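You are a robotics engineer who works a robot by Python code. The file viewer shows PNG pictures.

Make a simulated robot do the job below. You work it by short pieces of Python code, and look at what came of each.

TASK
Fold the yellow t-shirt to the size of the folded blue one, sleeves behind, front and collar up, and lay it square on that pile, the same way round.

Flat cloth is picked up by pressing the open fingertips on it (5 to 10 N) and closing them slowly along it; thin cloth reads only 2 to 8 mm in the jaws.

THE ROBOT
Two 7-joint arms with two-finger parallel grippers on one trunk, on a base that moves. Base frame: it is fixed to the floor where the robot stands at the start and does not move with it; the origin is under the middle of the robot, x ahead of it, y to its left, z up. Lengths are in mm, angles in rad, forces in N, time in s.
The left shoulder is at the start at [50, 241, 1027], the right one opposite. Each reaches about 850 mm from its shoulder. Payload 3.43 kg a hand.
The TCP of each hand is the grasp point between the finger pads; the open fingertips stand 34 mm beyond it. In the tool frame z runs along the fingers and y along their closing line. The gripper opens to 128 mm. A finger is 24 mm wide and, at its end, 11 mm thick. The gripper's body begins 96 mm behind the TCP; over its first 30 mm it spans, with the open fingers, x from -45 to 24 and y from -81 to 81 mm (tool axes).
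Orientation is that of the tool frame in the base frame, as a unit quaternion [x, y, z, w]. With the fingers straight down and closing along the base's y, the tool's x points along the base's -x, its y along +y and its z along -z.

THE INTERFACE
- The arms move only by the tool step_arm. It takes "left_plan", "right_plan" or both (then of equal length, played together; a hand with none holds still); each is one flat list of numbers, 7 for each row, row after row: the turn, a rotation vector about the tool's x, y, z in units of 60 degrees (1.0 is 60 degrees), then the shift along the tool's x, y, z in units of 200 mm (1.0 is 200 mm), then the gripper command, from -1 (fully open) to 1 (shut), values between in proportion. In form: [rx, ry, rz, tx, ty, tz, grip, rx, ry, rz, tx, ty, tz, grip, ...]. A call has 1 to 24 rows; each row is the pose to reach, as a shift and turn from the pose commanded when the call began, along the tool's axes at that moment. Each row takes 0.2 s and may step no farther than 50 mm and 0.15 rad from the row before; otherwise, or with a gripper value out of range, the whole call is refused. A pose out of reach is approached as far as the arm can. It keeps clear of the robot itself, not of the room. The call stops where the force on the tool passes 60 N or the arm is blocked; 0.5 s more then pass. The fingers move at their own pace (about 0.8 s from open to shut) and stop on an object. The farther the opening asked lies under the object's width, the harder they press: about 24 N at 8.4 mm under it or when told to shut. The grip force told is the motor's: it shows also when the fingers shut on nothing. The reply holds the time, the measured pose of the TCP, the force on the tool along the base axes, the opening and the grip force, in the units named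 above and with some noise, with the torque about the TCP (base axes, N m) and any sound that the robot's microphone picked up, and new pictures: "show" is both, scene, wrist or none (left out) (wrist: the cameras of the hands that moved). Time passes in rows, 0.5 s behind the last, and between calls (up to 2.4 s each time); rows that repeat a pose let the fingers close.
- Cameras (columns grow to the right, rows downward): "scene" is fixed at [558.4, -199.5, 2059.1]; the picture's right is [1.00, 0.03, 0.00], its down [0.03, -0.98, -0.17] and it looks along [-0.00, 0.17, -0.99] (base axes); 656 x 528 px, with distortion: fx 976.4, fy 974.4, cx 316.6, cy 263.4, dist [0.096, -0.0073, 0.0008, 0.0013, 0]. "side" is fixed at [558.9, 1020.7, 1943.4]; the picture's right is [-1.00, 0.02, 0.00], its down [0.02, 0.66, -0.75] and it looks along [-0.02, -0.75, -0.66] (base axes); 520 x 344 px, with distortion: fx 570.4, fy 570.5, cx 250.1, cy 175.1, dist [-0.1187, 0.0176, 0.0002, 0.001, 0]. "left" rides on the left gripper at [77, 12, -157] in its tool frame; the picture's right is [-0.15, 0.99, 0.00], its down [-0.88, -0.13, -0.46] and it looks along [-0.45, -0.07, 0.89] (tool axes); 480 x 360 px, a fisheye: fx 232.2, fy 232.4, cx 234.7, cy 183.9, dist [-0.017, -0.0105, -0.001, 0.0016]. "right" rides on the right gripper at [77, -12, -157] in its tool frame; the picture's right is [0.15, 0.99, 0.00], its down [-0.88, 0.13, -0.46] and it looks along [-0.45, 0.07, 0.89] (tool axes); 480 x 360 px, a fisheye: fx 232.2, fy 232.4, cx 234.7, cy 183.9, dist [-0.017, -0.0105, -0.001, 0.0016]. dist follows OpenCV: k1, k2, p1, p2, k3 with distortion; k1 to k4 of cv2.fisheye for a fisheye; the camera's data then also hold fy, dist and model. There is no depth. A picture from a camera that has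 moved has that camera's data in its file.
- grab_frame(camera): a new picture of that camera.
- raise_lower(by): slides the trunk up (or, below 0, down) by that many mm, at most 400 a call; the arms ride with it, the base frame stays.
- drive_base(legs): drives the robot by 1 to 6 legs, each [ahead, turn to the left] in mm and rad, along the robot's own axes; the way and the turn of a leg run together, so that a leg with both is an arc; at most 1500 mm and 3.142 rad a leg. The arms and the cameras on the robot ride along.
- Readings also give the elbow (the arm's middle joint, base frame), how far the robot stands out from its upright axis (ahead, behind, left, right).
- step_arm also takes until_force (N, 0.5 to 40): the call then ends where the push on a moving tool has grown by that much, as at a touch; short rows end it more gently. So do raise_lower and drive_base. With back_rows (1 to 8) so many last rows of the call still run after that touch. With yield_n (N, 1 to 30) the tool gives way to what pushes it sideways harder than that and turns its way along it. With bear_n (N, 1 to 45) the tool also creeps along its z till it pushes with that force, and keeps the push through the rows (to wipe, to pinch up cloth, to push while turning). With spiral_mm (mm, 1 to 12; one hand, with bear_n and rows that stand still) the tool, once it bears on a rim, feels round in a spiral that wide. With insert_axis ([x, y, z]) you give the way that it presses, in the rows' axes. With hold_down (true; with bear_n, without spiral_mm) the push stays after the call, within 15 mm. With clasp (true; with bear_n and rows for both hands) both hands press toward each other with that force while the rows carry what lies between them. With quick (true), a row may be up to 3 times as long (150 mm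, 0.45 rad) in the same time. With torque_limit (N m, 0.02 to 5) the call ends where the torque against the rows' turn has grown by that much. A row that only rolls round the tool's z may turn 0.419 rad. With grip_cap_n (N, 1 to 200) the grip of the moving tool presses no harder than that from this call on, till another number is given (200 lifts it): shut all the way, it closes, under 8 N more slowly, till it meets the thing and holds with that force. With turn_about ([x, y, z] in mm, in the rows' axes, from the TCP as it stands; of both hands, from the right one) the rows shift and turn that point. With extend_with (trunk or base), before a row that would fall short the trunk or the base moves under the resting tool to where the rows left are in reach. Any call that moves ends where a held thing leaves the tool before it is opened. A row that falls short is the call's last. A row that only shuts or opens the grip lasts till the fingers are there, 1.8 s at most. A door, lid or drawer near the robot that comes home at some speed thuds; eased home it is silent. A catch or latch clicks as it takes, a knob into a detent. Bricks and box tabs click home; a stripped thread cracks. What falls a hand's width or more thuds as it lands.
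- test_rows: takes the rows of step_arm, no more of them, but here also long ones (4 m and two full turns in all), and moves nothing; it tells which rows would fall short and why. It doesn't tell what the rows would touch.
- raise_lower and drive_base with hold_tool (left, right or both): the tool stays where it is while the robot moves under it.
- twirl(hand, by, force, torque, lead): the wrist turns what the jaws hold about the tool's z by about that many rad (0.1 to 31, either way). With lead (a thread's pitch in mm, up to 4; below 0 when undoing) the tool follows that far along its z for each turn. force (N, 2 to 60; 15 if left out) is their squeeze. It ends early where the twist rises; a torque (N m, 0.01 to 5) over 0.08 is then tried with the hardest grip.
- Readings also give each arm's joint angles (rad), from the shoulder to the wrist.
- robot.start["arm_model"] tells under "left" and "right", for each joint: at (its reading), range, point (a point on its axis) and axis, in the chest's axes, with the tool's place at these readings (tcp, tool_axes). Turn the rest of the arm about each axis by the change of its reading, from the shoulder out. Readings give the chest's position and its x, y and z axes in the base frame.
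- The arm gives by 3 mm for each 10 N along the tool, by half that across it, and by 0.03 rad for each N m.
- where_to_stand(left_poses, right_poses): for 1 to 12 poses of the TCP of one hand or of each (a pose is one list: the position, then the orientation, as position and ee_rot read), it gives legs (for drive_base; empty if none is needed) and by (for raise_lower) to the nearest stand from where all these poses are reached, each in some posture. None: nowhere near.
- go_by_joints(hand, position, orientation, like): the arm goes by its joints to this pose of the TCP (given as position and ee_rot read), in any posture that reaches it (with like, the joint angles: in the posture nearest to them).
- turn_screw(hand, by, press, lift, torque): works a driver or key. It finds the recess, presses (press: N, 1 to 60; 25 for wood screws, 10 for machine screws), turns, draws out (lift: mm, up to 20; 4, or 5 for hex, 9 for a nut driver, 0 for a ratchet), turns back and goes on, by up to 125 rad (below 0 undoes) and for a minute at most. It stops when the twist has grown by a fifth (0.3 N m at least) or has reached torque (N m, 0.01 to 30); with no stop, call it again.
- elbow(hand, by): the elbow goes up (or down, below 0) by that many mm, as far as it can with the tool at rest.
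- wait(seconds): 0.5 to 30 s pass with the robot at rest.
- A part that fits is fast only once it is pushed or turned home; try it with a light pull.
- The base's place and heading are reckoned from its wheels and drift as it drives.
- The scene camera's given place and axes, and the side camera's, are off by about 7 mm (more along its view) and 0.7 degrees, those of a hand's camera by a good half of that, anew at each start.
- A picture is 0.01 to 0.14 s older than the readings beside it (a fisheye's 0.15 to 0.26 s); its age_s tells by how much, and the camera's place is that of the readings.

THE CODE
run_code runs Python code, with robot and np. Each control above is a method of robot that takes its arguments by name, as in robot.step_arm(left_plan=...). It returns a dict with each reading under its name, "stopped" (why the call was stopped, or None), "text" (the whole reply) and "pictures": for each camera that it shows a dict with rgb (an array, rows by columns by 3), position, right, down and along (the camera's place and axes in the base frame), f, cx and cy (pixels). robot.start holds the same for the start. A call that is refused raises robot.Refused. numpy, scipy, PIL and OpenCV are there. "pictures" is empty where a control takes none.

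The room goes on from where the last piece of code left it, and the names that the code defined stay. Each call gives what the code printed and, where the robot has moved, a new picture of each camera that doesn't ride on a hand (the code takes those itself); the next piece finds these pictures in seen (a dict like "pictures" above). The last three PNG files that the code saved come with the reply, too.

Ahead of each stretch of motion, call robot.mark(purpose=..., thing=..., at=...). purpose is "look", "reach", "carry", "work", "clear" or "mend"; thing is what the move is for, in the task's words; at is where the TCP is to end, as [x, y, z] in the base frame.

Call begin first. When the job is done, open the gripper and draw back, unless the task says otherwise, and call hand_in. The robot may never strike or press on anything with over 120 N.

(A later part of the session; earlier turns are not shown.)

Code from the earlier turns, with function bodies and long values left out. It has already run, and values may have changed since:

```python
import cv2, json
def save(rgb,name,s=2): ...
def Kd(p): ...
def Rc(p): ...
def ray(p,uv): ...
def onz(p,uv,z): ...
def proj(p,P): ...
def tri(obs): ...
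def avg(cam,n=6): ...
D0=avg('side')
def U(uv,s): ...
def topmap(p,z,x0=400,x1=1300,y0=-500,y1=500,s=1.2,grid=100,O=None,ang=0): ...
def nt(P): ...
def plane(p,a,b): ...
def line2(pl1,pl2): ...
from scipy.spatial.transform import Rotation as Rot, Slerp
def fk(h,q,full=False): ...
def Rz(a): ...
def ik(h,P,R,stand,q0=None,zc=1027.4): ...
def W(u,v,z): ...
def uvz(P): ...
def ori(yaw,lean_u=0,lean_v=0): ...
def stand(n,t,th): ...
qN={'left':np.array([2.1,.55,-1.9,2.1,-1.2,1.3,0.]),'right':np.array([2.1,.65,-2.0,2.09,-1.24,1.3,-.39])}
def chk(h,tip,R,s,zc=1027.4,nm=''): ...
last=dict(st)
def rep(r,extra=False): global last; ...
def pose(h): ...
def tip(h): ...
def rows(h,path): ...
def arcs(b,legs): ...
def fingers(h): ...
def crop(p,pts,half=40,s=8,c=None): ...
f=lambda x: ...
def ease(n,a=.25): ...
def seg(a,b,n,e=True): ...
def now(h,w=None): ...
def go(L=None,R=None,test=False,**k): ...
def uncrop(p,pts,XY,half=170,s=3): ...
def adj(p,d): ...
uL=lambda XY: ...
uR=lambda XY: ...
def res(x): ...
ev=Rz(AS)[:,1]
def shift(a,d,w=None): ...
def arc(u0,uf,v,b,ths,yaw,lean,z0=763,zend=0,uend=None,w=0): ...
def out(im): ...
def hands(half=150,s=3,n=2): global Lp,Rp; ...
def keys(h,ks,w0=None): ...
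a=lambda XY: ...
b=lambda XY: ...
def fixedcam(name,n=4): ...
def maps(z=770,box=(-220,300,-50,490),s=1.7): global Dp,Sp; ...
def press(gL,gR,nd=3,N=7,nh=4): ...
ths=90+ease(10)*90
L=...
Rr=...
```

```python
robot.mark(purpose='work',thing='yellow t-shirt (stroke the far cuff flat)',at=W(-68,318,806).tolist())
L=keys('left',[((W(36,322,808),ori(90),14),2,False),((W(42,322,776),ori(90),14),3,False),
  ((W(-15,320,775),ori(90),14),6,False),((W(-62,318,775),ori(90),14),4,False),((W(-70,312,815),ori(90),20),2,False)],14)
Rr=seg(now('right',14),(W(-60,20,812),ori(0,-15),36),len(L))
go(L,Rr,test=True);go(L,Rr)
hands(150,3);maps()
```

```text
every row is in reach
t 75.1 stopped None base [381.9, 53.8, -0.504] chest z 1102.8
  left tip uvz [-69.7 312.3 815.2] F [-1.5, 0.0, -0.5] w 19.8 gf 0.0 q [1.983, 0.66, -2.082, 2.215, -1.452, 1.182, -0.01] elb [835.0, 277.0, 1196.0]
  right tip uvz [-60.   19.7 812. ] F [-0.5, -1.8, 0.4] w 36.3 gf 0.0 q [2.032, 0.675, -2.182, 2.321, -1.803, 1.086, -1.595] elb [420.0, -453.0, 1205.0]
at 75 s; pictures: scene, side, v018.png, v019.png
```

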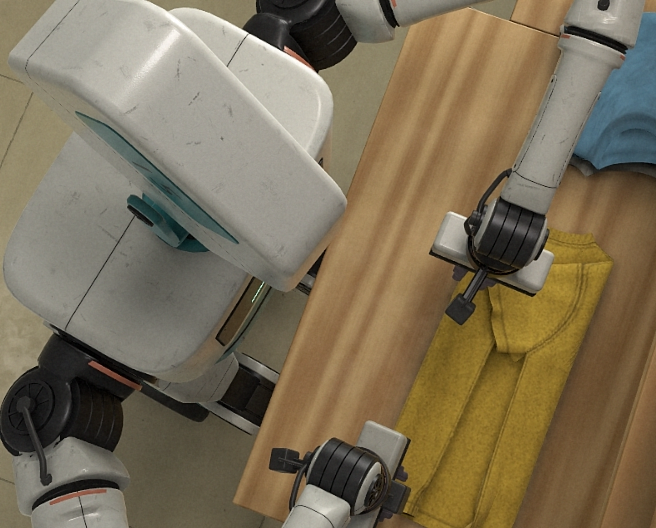

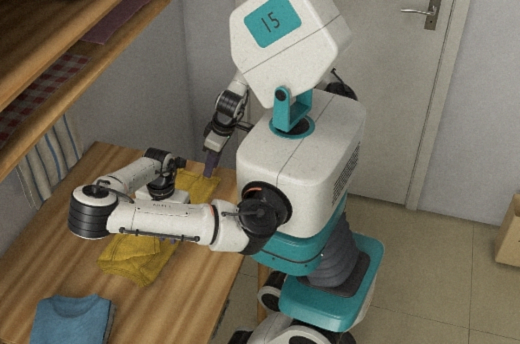

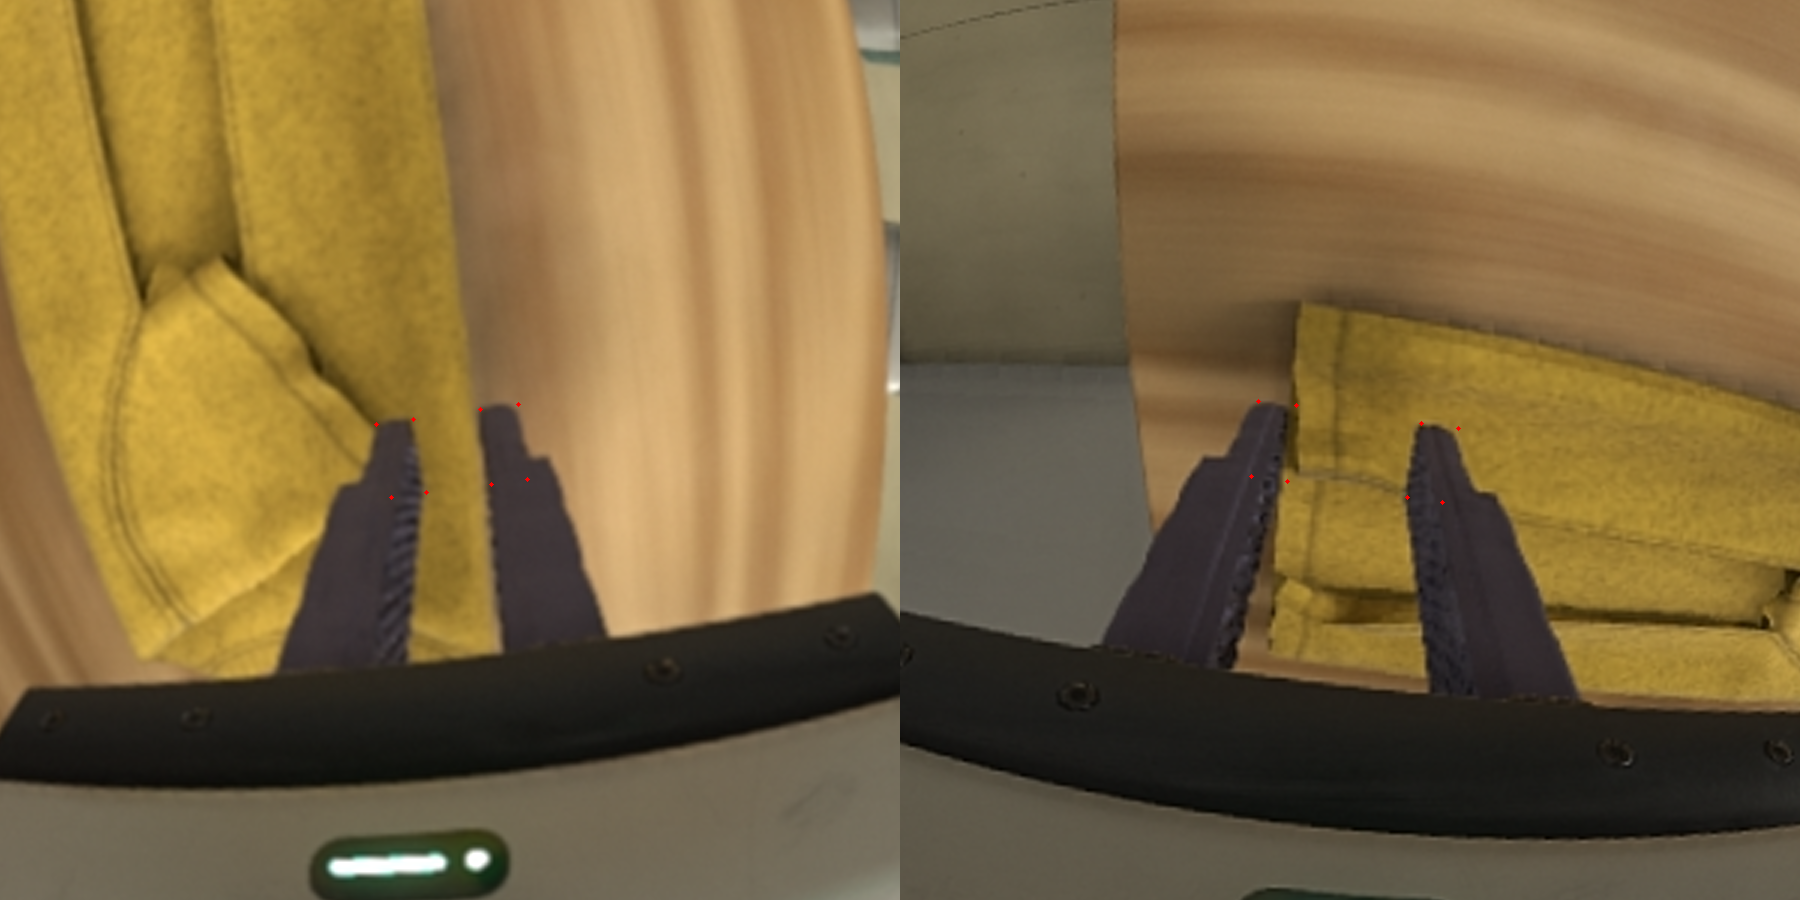

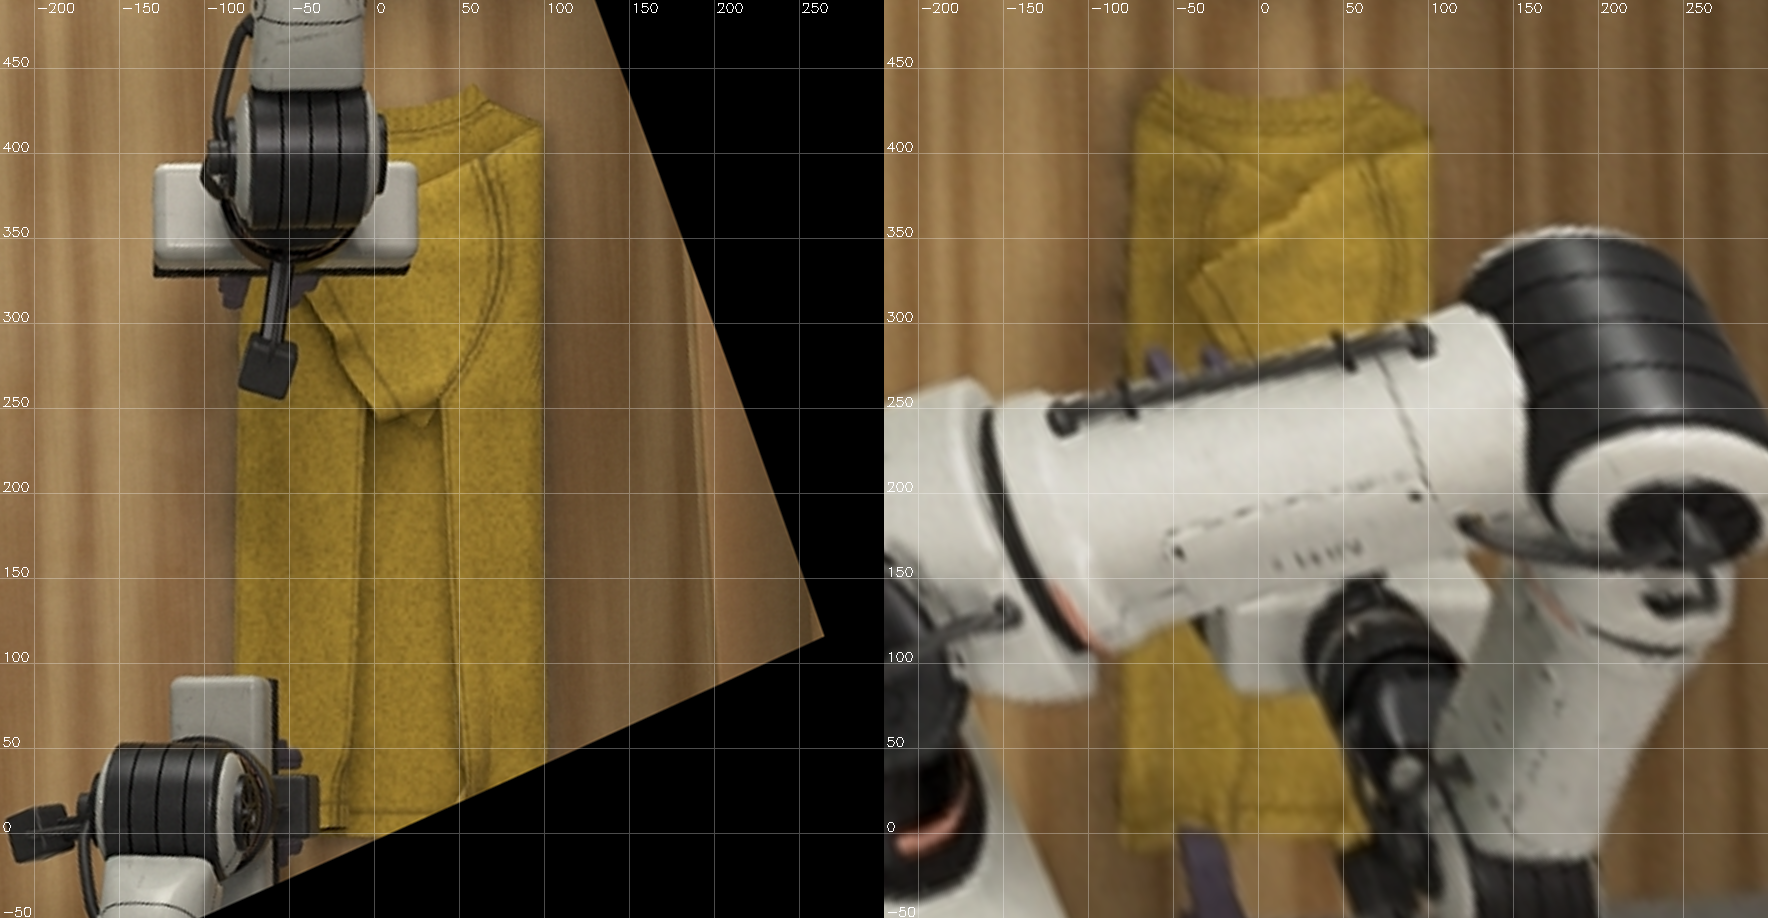

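```python
def bez(h,ctrl,Rend,wend,n,w0=None):
    a=now(h,w0);S=Slerp([0,1],Rot.from_matrix([a[1],Rend]));o=[]
    for f in ease(n):
        p=[a[0]]+list(ctrl)
        while len(p)>1:p=[p[i]*(1-f)+p[i+1]*f for i in range(len(p)-1)]
        o.append((p[0],S(min(f,1)).as_matrix(),a[2]+(wend-a[2])*f))
    return o
L=bez('left',[W(90,260,850),W(85,60,830),W(78,23,792)],ori(180,-11),42,16)
Rr=seg(now('right',36),(W(-60,23,792),ori(0,-15),42),16)
r=go(L,Rr,test=True)
if 'every row' in r['text']:
    robot.mark(purpose='reach',thing='yellow t-shirt (hem corners)',at=W(72,23,825).tolist())
    go(L,Rr);hands(150,3);maps()
```

```text
every row is in reach
t 79.4 stopped None base [381.9, 53.8, -0.504] chest z 1103.0
  left tip uvz [ 78.2  23.2 791. ] F [-1.6, 0.5, 2.1] w 40.9 gf 0.0 q [1.511, -0.281, -1.66, 0.902, -1.754, 1.429, 1.321] elb [744.0, 5.0, 1084.0]
  right tip uvz [-59.9  23.2 792.2] F [-0.1, -0.7, -0.3] w 42.4 gf 0.0 q [1.976, 0.658, -2.201, 2.307, -1.871, 1.063, -1.567] elb [429.0, -453.0, 1193.0]
at 79 s; pictures: scene, side, v020.png, v021.png
```

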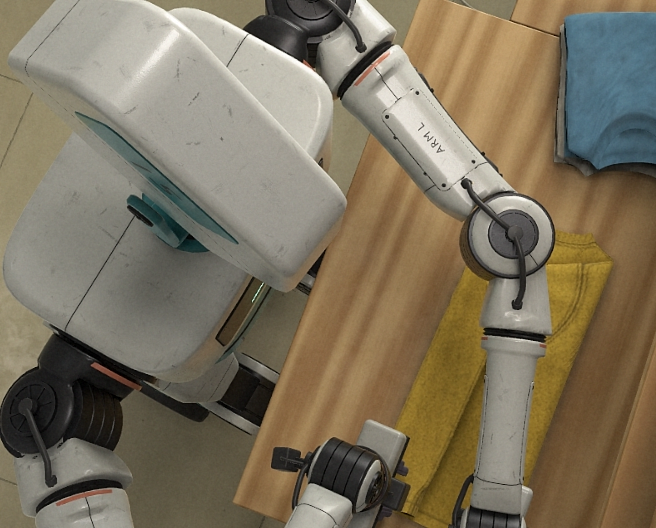

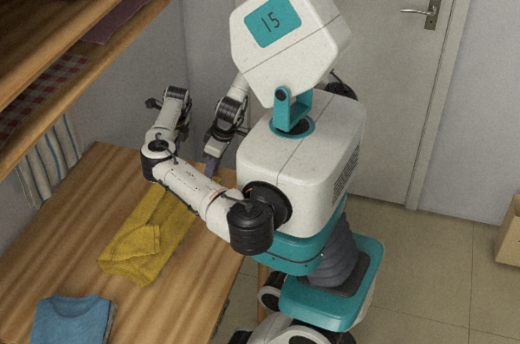

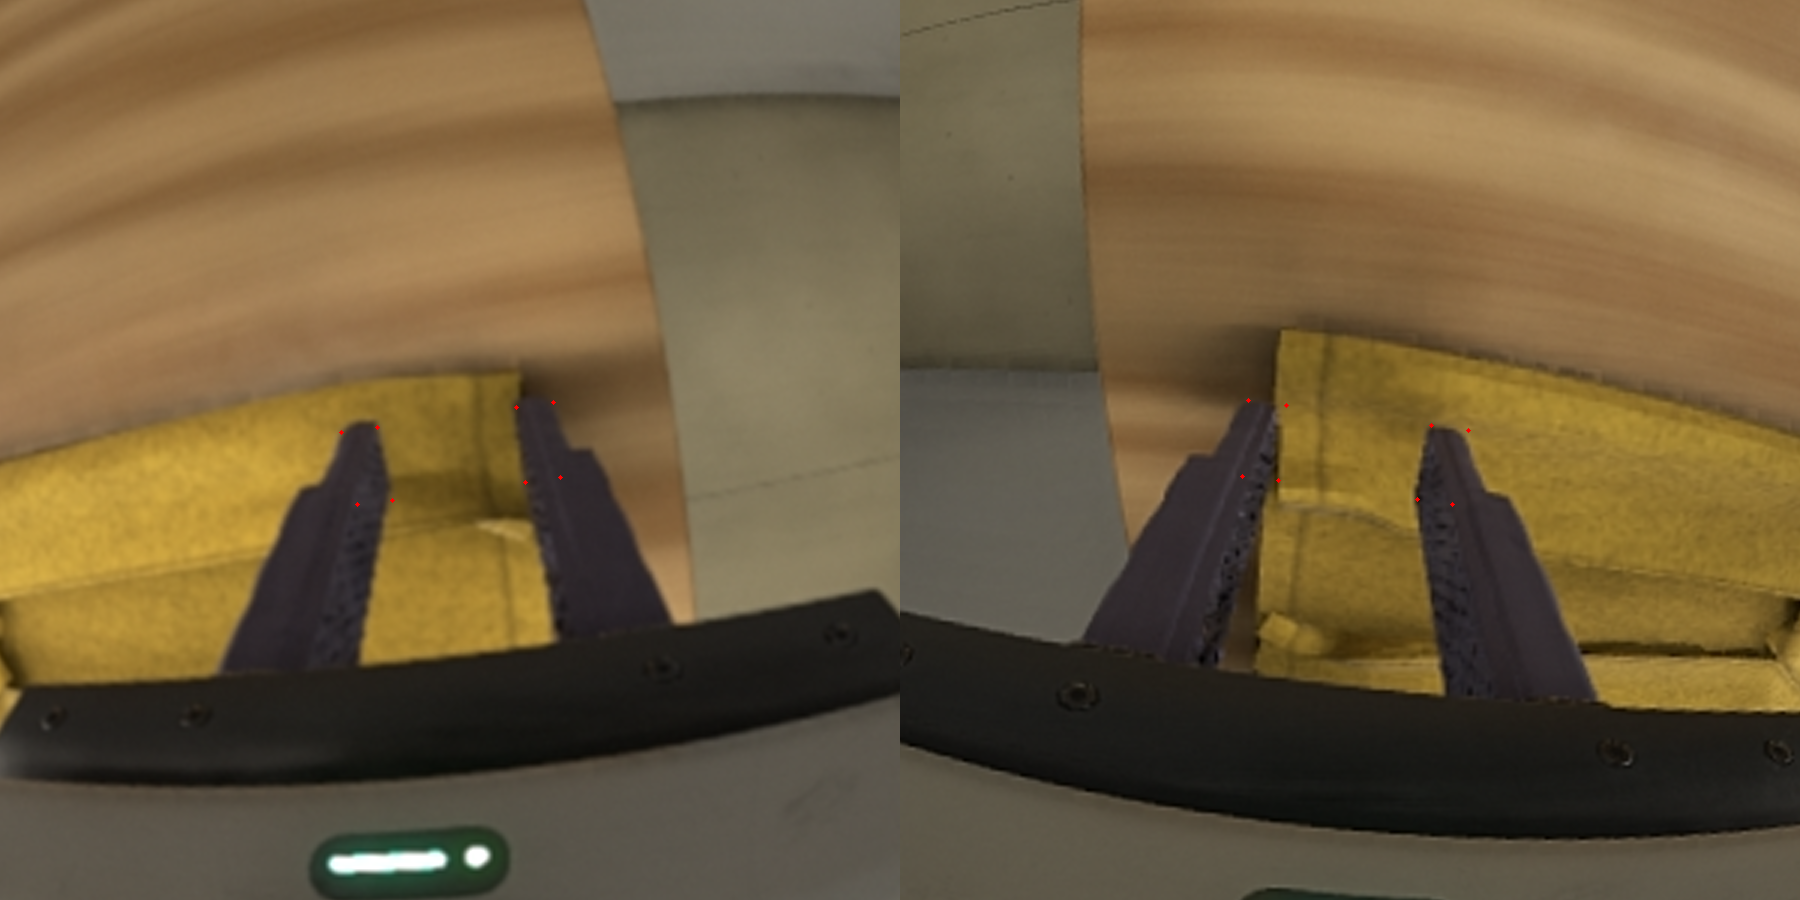

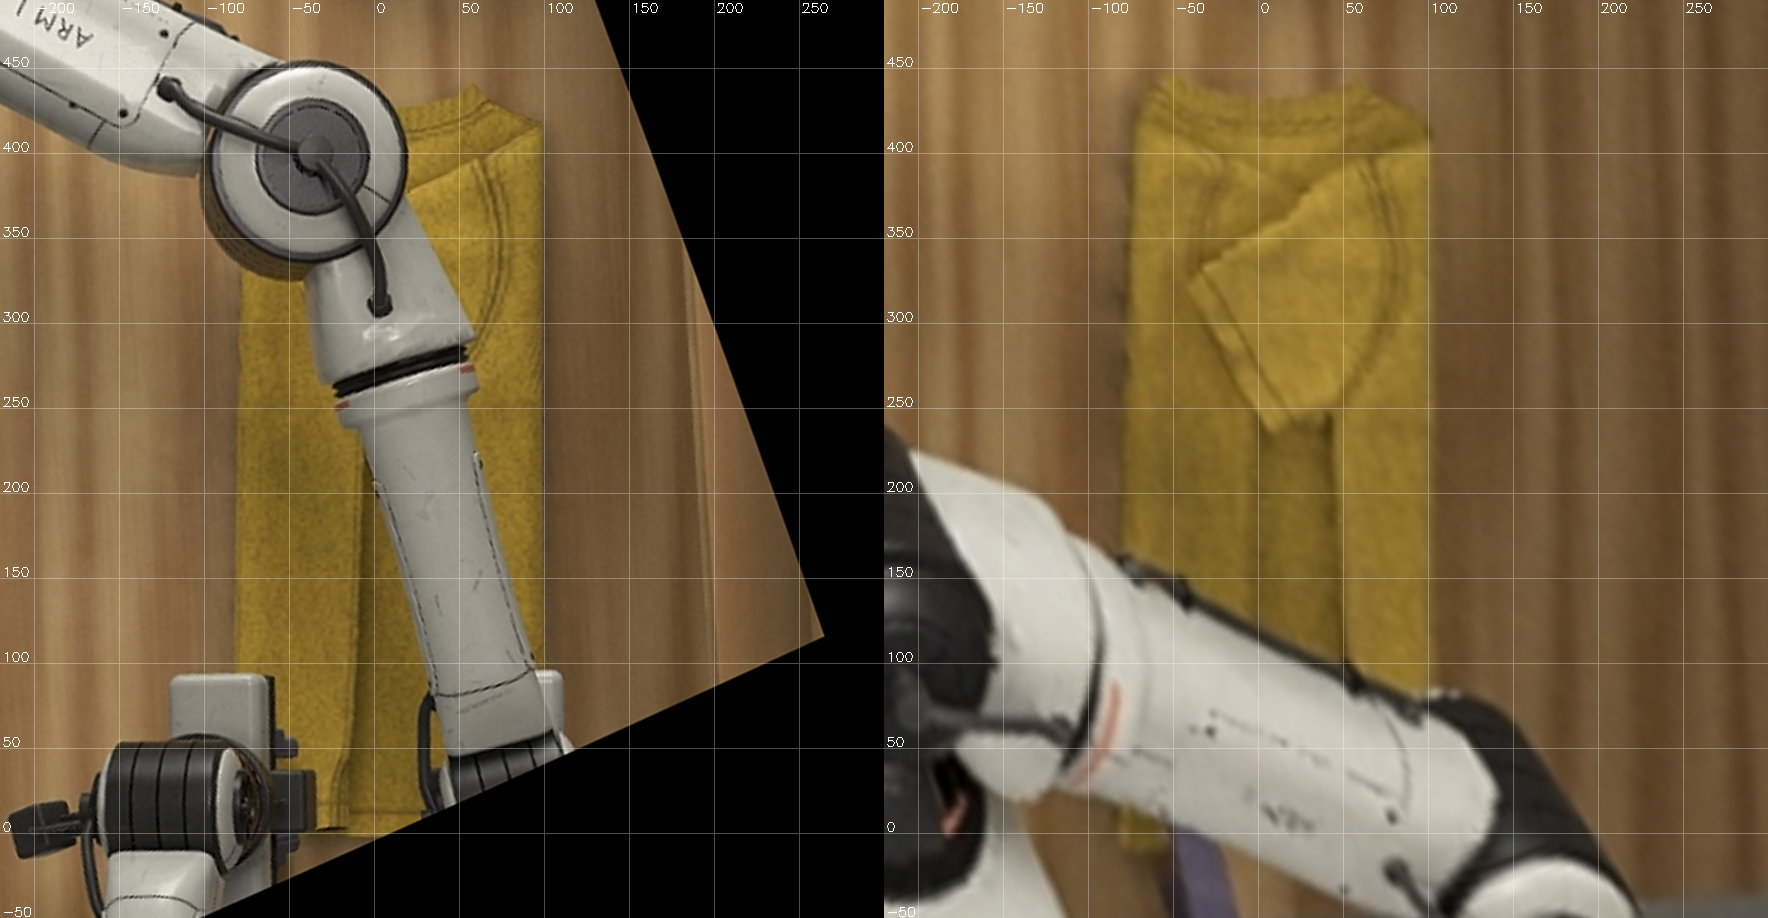

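```python
FL,FR=fingers('left'),fingers('right')
cl=uvz(onz(Lp,uncrop(Lp,FL,[(519,372),(521,420),(480,522)],150),770));cr=uvz(onz(Rp,uncrop(Rp,FR,[(381,330),(377,420),(380,495)],150),770));print(cl,cr)
def closing(h,w0,d,step=5,wend=6,hold=2):
    a=now(h,w0);ws=list(np.arange(w0-step,11.9,-step))+[0]
    o=[shift(a,d*(w0-max(w,wend))/2,w) for w in ws]
    return o+[o[-1]]*hold
vl=cl[1,1]+4+21;vr=cr[1,1]+4+21;ul=cl[0,0]-22;ur=cr[0,0]+22;print(ul,vl,ur,vr)
robot.mark(purpose='reach',thing='yellow t-shirt (hem corners)',at=W(ul-6,vl,798).tolist())
ok=press((W(ul,vl,767),ori(180,-11),42),(W(ur,vr,768),ori(0,-15),42),nd=3)
if ok:
    robot.mark(purpose='work',thing='yellow t-shirt (pinch the hem)',at=W(ul-6,vl+18,798).tolist())
    go(closing('left',42,ev),closing('right',42,ev),bear_n=7)
hands(90,5)
```

```text
[[ 97.9  -0.8 770. ]
 [ 82.2   0.6 770. ]
 [ 49.8  18.5 770. ]] [[-85.4  -3.2 770. ]
 [-52.6  -1.9 770. ]
 [-20.9   1.4 770. ]]
75.87923280139708 25.604314469380164 -63.41513163295254 23.129892422988615
t 80.6 stopped None base [381.9, 53.8, -0.504] chest z 1103.0
  left tip uvz [ 75.5  25.2 767.8] F [-0.9, -0.3, 3.3] w 40.9 gf 0.0 q [1.471, -0.276, -1.686, 0.911, -1.775, 1.393, 1.333] elb [745.0, 7.0, 1072.0]
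  right tip uvz [-63.4  23.6 768.5] F [-0.3, -0.5, 2.9] w 41.2 gf 0.0 q [1.909, 0.63, -2.225, 2.295, -1.958, 1.059, -1.506] elb [441.0, -452.0, 1178.0]
t 81.6 stopped None base [381.9, 53.8, -0.504] chest z 1103.1
  left tip uvz [ 75.5  24.8 766.7] F [-1.4, -0.1, 6.2] w 40.9 gf 0.0 q [1.47, -0.276, -1.688, 0.909, -1.777, 1.389, 1.333] elb [745.0, 7.0, 1071.0]
  right tip uvz [-63.2  23.8 767.6] F [-0.7, -1.3, 5.9] w 41.0 gf 0.1 q [1.906, 0.628, -2.225, 2.293, -1.962, 1.058, -1.503] elb [442.0, -452.0, 1177.0]
t 83.7 stopped None base [381.9, 53.8, -0.504] chest z 1103.0
  left tip uvz [ 76.   42.2 766.6] F [-1.5, -3.2, 6.8] w 4.2 gf 24.1 q [1.477, -0.201, -1.695, 1.026, -1.791, 1.386, 1.372] elb [762.0, 23.0, 1073.0]
  right tip uvz [-62.5  40.7 767.1] F [-1.7, -3.1, 7.5] w 7.0 gf 12.5 q [1.885, 0.569, -2.196, 2.278, -1.96, 1.077, -1.454] elb [459.0, -443.0, 1175.0]
at 84 s; pictures: scene, side, v022.png
```

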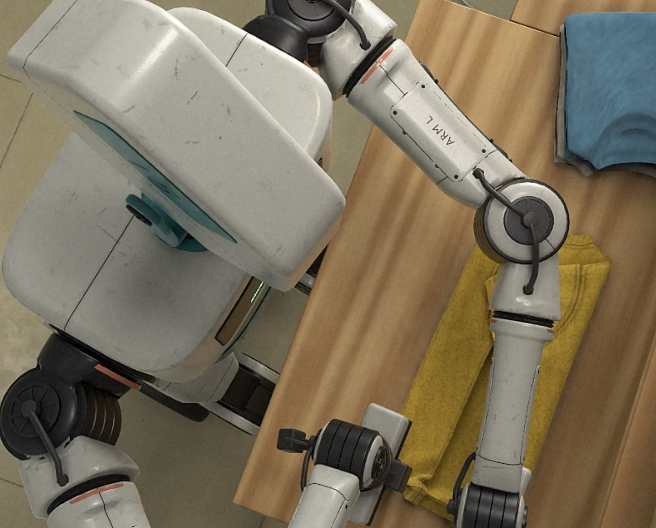

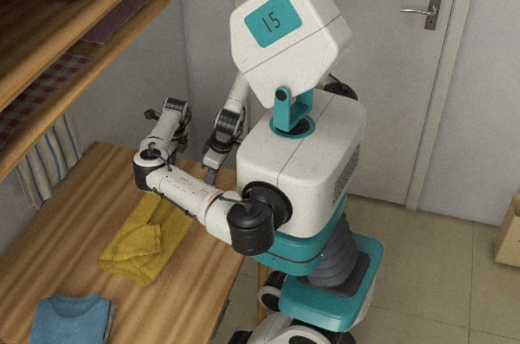

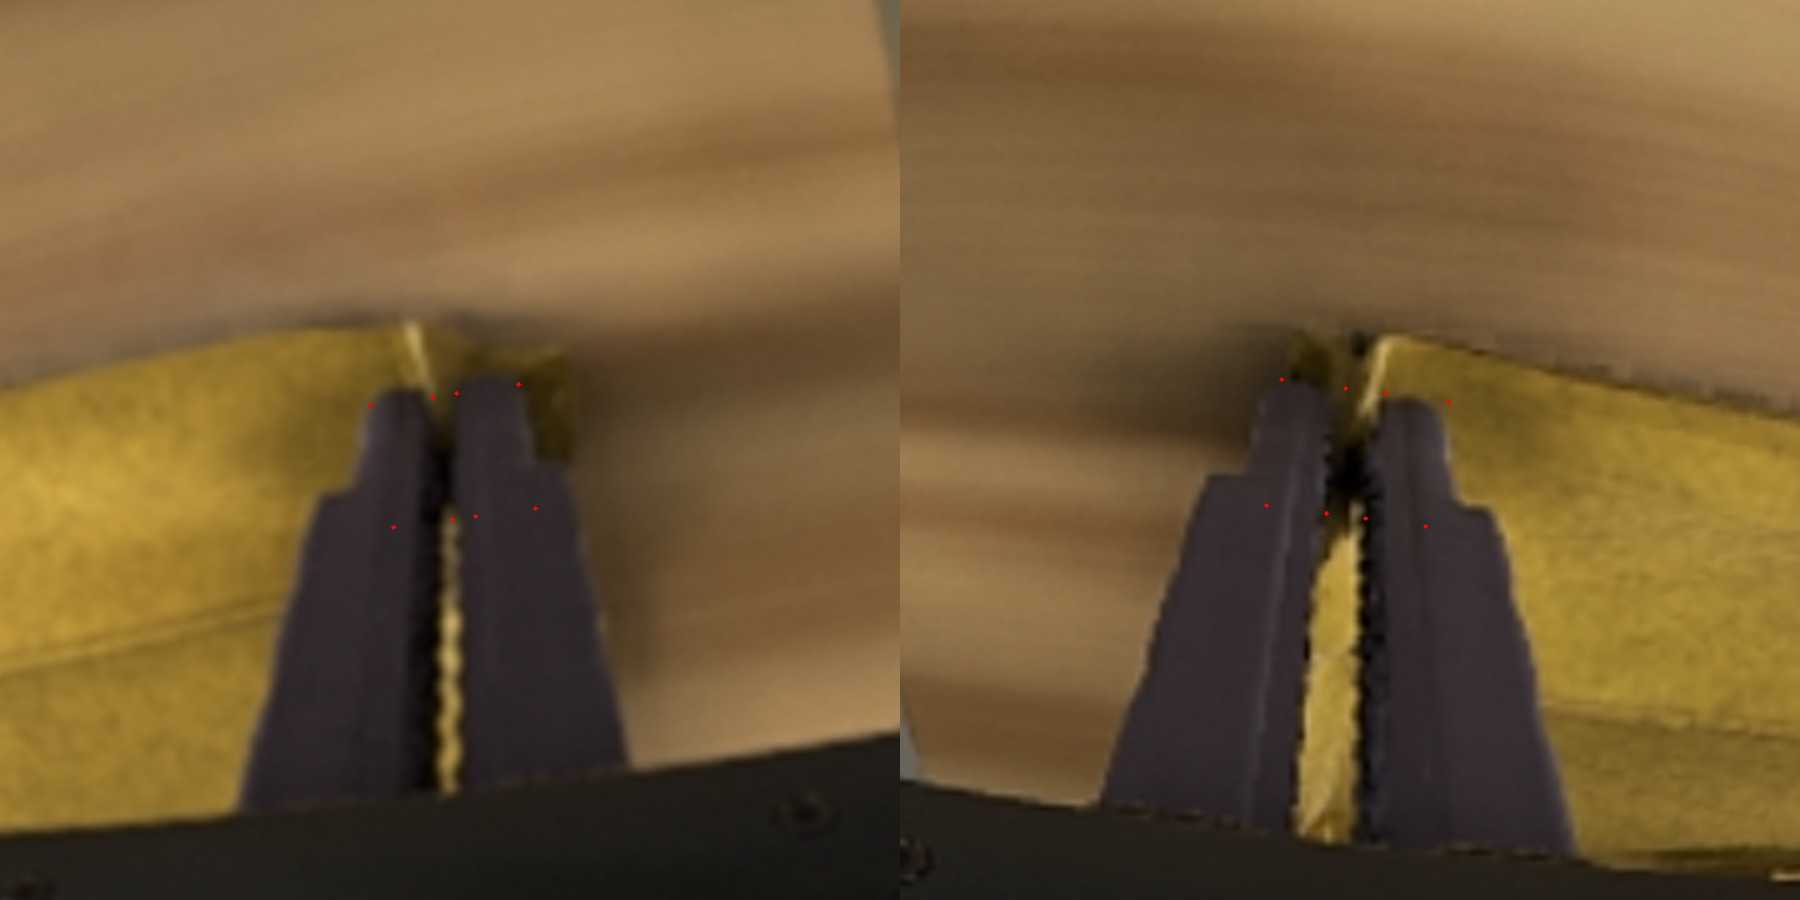

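```python
def sup(th,p=1.45):
    c,s=np.cos(np.radians(th)),np.sin(np.radians(th));r=(abs(c)**p+abs(s)**p)**(-1/p);return r*c,r*s
def half(ths,u0,u1,v0,vf,v1,yaw,lu,lv,b=145,z0=767,z1=792):
    o=[]
    for th in ths:
        c,s=sup(th);f=th/180;a=(vf-v0) if c>0 else (v1-vf)
        o.append((W(u0+(u1-u0)*f,vf-a*c,z0+(z1-z0)*f+(b-(z1-z0)/2)*s),ori(yaw,lu,lv*f),0))
    return o
HL=lambda ths:half(ths,76,77,42.2,214,384,180,-11,20)
HR=lambda ths:half(ths,-62.5,-57,40.7,214,385,0,-15,20)
ths=np.linspace(0,180,21)[1:]
r=go(HL(ths),HR(ths),test=True)
ths=ease(12)*90
robot.mark(purpose='work',thing='yellow t-shirt (fold the hem up to the collar)',at=W(70,396,823).tolist())
if 'every row' in r['text']:
    go(HL(ths),HR(ths));hands(170,2);maps()
```

```text
right hand would fall short: row 14, 15, 16, 17, 18, 19, 20 (row 14: the arm would meet the robot's body; short by 22.0 mm and 0.017 rad; no clear posture reaches the last pose from here; with extend_with the robot looks for a place from which the rows are in reach)
at 84 s; pictures: scene, side
```

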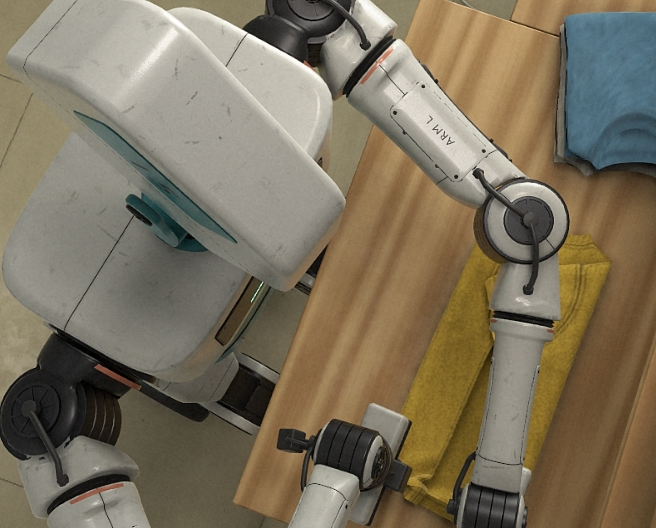

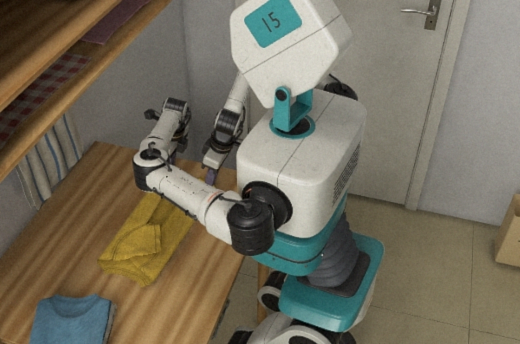

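```python
def half(ths,u0,u1,v0,vf,v1,yaw,lu0,lu1,lv,b=145,z0=767,z1=792):
    o=[]
    for th in ths:
        c,s=sup(th);f=th/180;a=(vf-v0) if c>0 else (v1-vf)
        o.append((W(u0+(u1-u0)*f,vf-a*c,z0+(z1-z0)*f+(b-(z1-z0)/2)*s),ori(yaw,lu0+(lu1-lu0)*min(1,f*1.5),lv*f),0))
    return o
ths=np.linspace(0,180,21)[1:]
for lr,ll,lv in[(-5,0,20),(0,5,20),(0,5,10),(-5,0,5),(5,10,15)]:
    print(lr,ll,lv);go(half(ths,76,77,42.2,214,384,180,-11,ll,lv),half(ths,-62.5,-57,40.7,214,385,0,-15,lr,lv),test=True)
    s_=last['robot x, y, heading'];R=ori(0,lr,lv);q,e,d,pts=ik('right',W(-57,385,792)-34*R[:,2],R,s_,qN['right'],1103);print(np.round(q,2).tolist(),round(d),round(e,1))
```

```text
-5 0 20
right hand would fall short: row 13, 14, 15, 16, 17, 18, 19, 20 (row 13: the arm would meet the robot's body; short by 18.0 mm and 0.017 rad; no clear posture reaches the last pose from here; with extend_with the robot looks for a place from which the rows are in reach)
[1.4, -0.35, -1.57, 1.33, -1.85, 1.65, -1.59] 505 76.8
0 5 20
right hand would fall short: row 13, 14, 15, 16, 17, 18, 19, 20 (row 13: the arm would meet the robot's body; short by 18.0 mm and 0.017 rad; no clear posture reaches the last pose from here; with extend_with the robot looks for a place from which the rows are in reach)
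[1.42, -0.35, -1.57, 1.27, -1.76, 1.63, -1.64] 515 78.4
0 5 10
right hand would fall short: row 14, 15, 16, 17, 18, 19, 20 (row 14: the arm would meet the robot's body; short by 10.0 mm and 0.0 rad; no clear posture reaches the last pose from here; with extend_with the robot looks for a place from which the rows are in reach)
[1.43, -0.35, -1.57, 1.26, -1.74, 1.57, -1.64] 517 48.3
-5 0 5
right hand would fall short: row 15, 16, 17, 18, 19, 20 (row 15: the arm would meet the robot's body; short by 9.0 mm and 0.0 rad; no clear posture reaches the last pose from here; with extend_with the robot looks for a place from which the rows are in reach)
[1.42, -0.35, -1.57, 1.31, -1.82, 1.55, -1.59] 508 31.5
5 10 15
right hand would fall short: row 13, 14, 15, 16, 17, 18, 19, 20 (row 13: the arm would meet the robot's body; short by 6.0 mm and 0.0 rad; no clear posture reaches the last pose from here; with extend_with the robot looks for a place from which the rows are in reach)
[1.43, -0.35, -1.57, 1.21, -1.67, 1.59, -1.69] 525 65.7
at 84 s; pictures: scene, side
```

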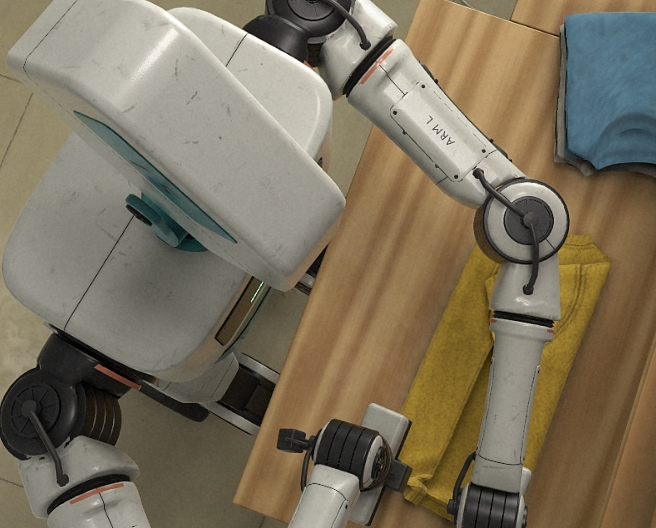

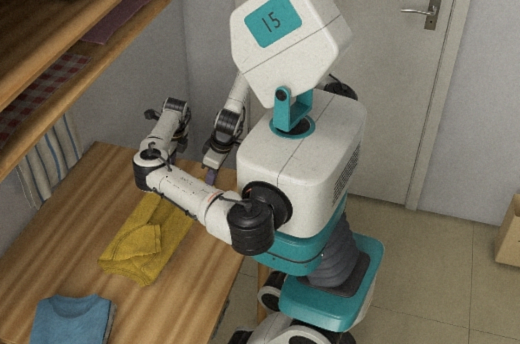

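```python
Dp=fixedcam('side',6)
out(cv2.resize(Dp['rgb'][200:,210:420],None,fx=7,fy=7,interpolation=cv2.INTER_CUBIC))
out(cv2.resize(D0['rgb'][200:,330:520],None,fx=7,fy=7,interpolation=cv2.INTER_CUBIC))
b=np.array(last['robot x, y, heading']);print(nt([b[0],b[1],0]),uvz([b[0],b[1],0]),np.degrees(b[2]+.3236))
```

```text
[[344.9 172.4   0. ]] [[-425.1  211.     0. ]] -10.336158624160051
at 84 s; pictures: v023.png, v024.png
```

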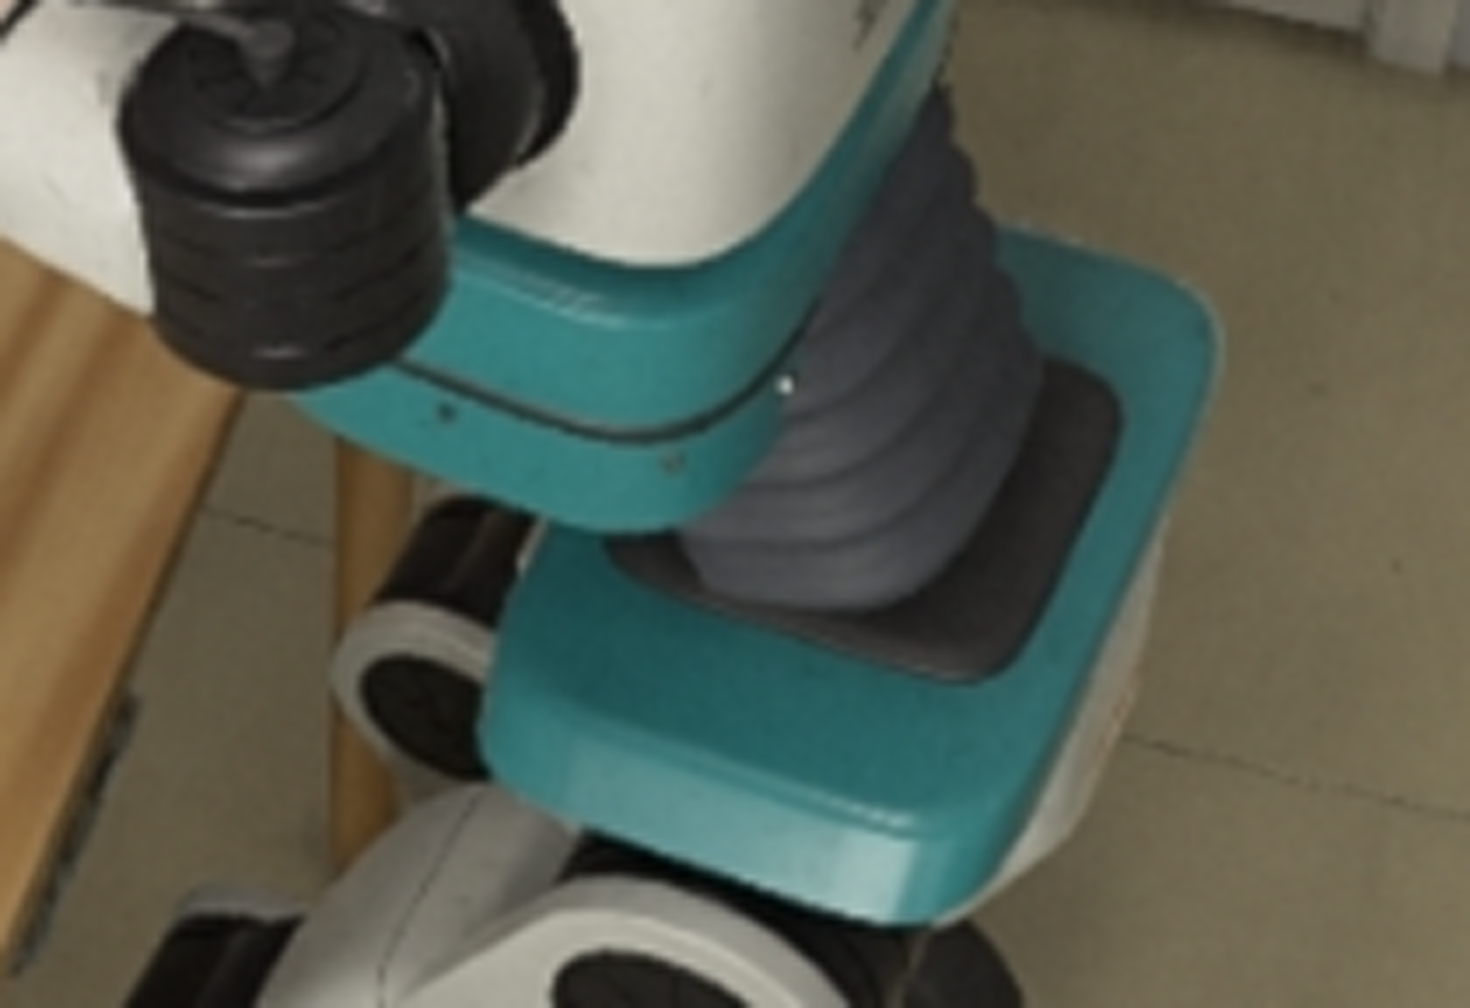

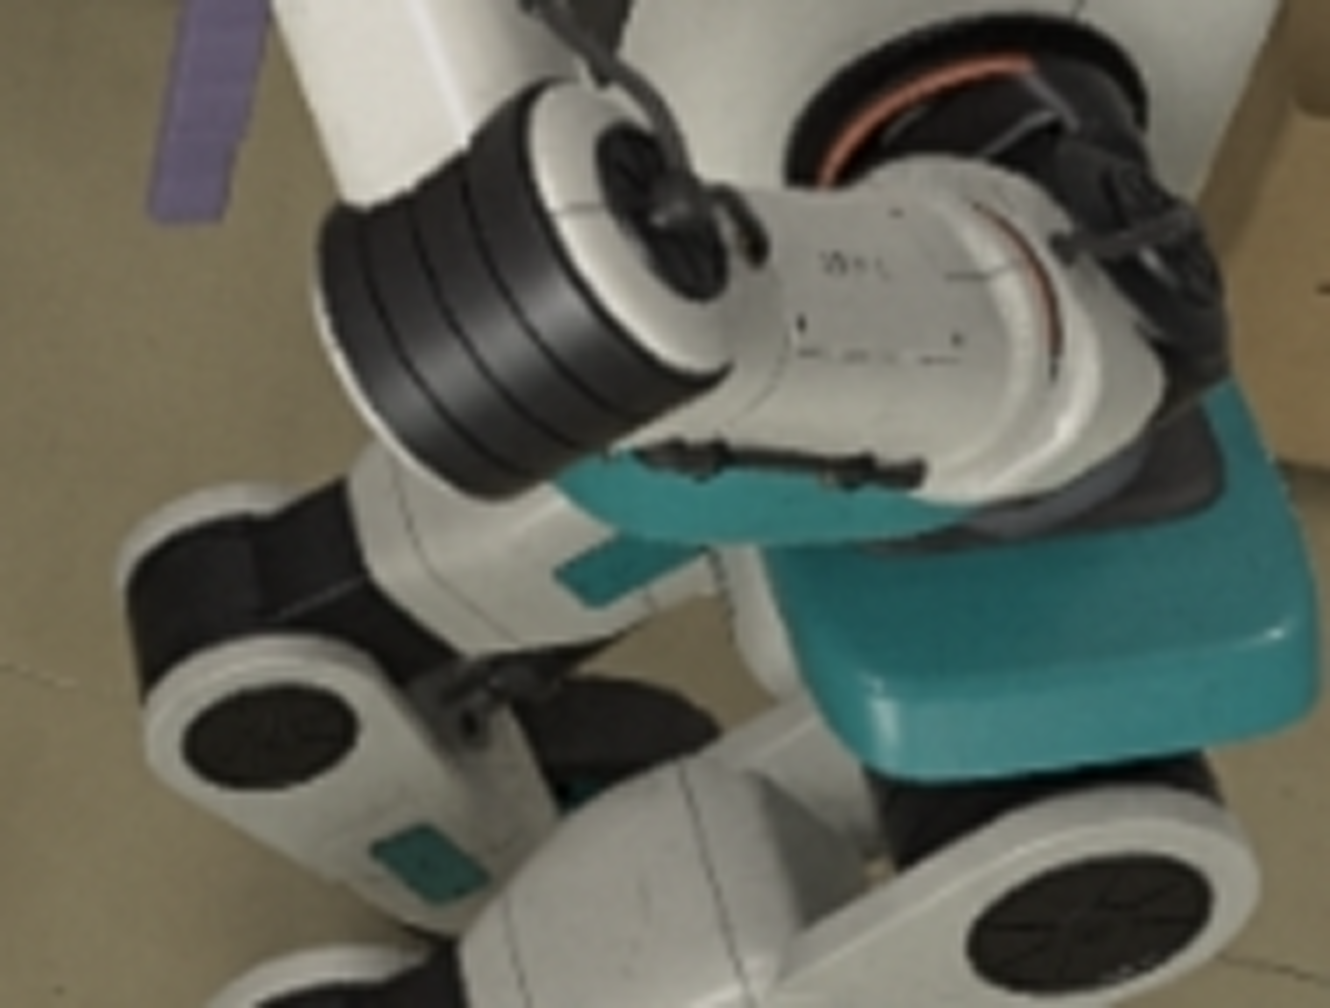

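```python
def rob(P,b=None):
    b=np.array(last['robot x, y, heading']) if b is None else b
    return (np.array(P).reshape(-1,3)-[b[0],b[1],0])@Rz(b[2])
px=U([(975,830),(1215,300),(495,690),(680,520),(290,400)],7)+[210,200]
for z in(650,700,750,850): print(z,rob(onz(Dp,px,z)).round().tolist())
def segd(a,b,c,d):
    s=np.linspace(0,1,12)[:,None];A=a+(b-a)*s;B=c+(d-c)*s
    return np.linalg.norm(A[:,None]-B[None],axis=2).min()
def both(l,r,s,zc=1103,nm=''):
    o={}
    for h,(T,R) in(('left',l),('right',r)):
        q,e,d,pts=ik(h,T-34*R[:,2],R,s,qN[h],zc);o[h]=(q,e,d,pts,T,R)
    pl,pr=o['left'][3],o['right'][3]
    c=min(segd(pl[3],pl[5],pr[3],pr[5]),segd(pl[3],pl[5],pr[5],r[0]-130*r[1][:,2]),segd(pr[3],pr[5],pl[5],l[0]-130*l[1][:,2]))
    cam=[rob(T+R@[105,0,-195],np.array(s))[0] for T,R in(l,r)]
    print(nm,' | '.join('%s e%.0f d%.0f q%s'%(h[0],o[h][1],o[h][2],np.round(o[h][0],1).tolist()) for h in o),'gap %.0f'%c,'camx',round(min(cam[0][0],cam[1][0])),'wz',round(max(pl[5][2],pr[5][2])))
for th in(5,10,15,20):
    s=stand(345,172,th);print('heading',th)
    both((W(76,214,925),ori(180,-8,10)),(W(-60,214,925),ori(0,-13,10)),s,nm=' apex')
    both((W(77,384,792),ori(180,-4,20)),(W(-57,385,792),ori(0,-12,20)),s,nm=' end ')
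    both((W(77,425,785),ori(180,-4,8)),(W(-57,425,785),ori(0,-12,8)),s,nm=' swp ')
```

```text
650 [[-143.0, 37.0, 650.0], [-143.0, -265.0, 650.0], [48.0, 60.0, 650.0], [17.0, -50.0, 650.0], [187.0, -34.0, 650.0]]
700 [[-150.0, 71.0, 700.0], [-149.0, -219.0, 700.0], [34.0, 94.0, 700.0], [4.0, -12.0, 700.0], [168.0, 3.0, 700.0]]
750 [[-156.0, 106.0, 750.0], [-156.0, -172.0, 750.0], [21.0, 128.0, 750.0], [-8.0, 26.0, 750.0], [149.0, 40.0, 750.0]]
850 [[-169.0, 175.0, 850.0], [-168.0, -80.0, 850.0], [-7.0, 195.0, 850.0], [-33.0, 102.0, 850.0], [111.0, 115.0, 850.0]]
heading 5
 apex l e0 d500 q[2.0, 0.1, -2.0, 1.4, -1.0, 1.1, 1.0] | r e0 d364 q[2.1, 0.2, -1.8, 2.0, -1.3, 1.5, -1.3] gap 130 camx 222 wz 1188
 end  l e0 d476 q[1.8, 0.6, -2.0, 1.5, -1.1, 1.0, 0.6] | r e19 d523 q[1.4, -0.4, -1.6, 1.2, -1.9, 1.9, -1.4] gap 129 camx 260 wz 1046
 swp  l e0 d475 q[1.8, 0.5, -2.1, 1.5, -1.2, 1.0, 0.7] | r e9 d522 q[1.4, -0.4, -1.6, 1.2, -1.9, 1.7, -1.4] gap 125 camx 260 wz 1052
heading 10
 apex l e0 d520 q[2.0, -0.1, -1.9, 1.2, -1.0, 1.2, 0.9] | r e0 d345 q[2.1, 0.3, -1.8, 2.1, -1.3, 1.5, -1.2] gap 123 camx 221 wz 1188
 end  l e0 d498 q[1.7, 0.4, -2.0, 1.4, -1.1, 1.0, 0.5] | r e0 d533 q[1.4, -0.4, -1.7, 1.2, -1.8, 1.9, -1.4] gap 105 camx 277 wz 1045
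 swp  l e0 d496 q[1.8, 0.4, -2.1, 1.4, -1.2, 1.1, 0.6] | r e0 d519 q[1.7, -0.4, -1.9, 1.2, -1.5, 1.4, -1.3] gap 110 camx 277 wz 1052
heading 15
 apex l e0 d539 q[2.0, -0.2, -1.9, 1.1, -1.0, 1.2, 0.9] | r e0 d327 q[2.2, 0.4, -1.8, 2.1, -1.3, 1.5, -1.2] gap 115 camx 219 wz 1188
 end  l e0 d519 q[1.7, 0.3, -2.0, 1.2, -1.1, 1.0, 0.5] | r e0 d517 q[1.8, -0.3, -2.0, 1.3, -1.3, 1.5, -1.3] gap 95 camx 291 wz 1045
 swp  l e0 d518 q[1.7, 0.2, -2.0, 1.3, -1.2, 1.1, 0.6] | r e0 d502 q[1.8, -0.3, -2.0, 1.3, -1.4, 1.4, -1.3] gap 100 camx 291 wz 1052
heading 20
 apex l e0 d557 q[2.0, -0.3, -1.8, 1.0, -1.0, 1.2, 0.8] | r e0 d308 q[2.2, 0.5, -1.9, 2.2, -1.2, 1.5, -1.1] gap 107 camx 214 wz 1188
 end  l e0 d540 q[1.6, 0.1, -1.9, 1.1, -1.0, 1.1, 0.4] | r e0 d500 q[1.8, -0.2, -2.0, 1.4, -1.3, 1.5, -1.2] gap 85 camx 303 wz 1045
 swp  l e0 d539 q[1.7, 0.1, -2.0, 1.1, -1.2, 1.1, 0.5] | r e0 d485 q[1.8, -0.2, -2.0, 1.4, -1.4, 1.3, -1.2] gap 90 camx 303 wz 1052
at 84 s; pictures: none, as the robot has not moved
```

```python
HL=lambda ths:half(ths,76,77,42.2,214,384,180,-11,-3,22)
HR=lambda ths:half(ths,-62.5,-57,40.7,214,385,0,-15,-12,10)
ths=ease(12)*90
r=go(HL(ths),HR(ths),test=True)
if 'every row' in r['text']:
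    robot.mark(purpose='work',thing='yellow t-shirt (fold the hem up to the collar)',at=W(74,397,823).tolist())
    go(HL(ths),HR(ths));hands(170,2);maps()
```

```text
every row is in reach
t 86.6 stopped None base [381.9, 53.8, -0.504] chest z 1101.9
  left tip uvz [ 76.6 214.1 909. ] F [-1.9, -1.4, 1.4] w 3.6 gf 24.3 q [1.635, 0.492, -1.433, 1.627, -1.522, 1.532, 1.26] elb [850.0, 215.0, 1123.0]
  right tip uvz [-60.1 214.6 909.4] F [-1.7, -1.0, -1.0] w 6.8 gf 11.8 q [2.08, 0.019, -1.77, 1.84, -1.328, 1.372, -1.504] elb [551.0, -303.0, 1250.0]
at 87 s; pictures: scene, side, v025.png, v026.png
```

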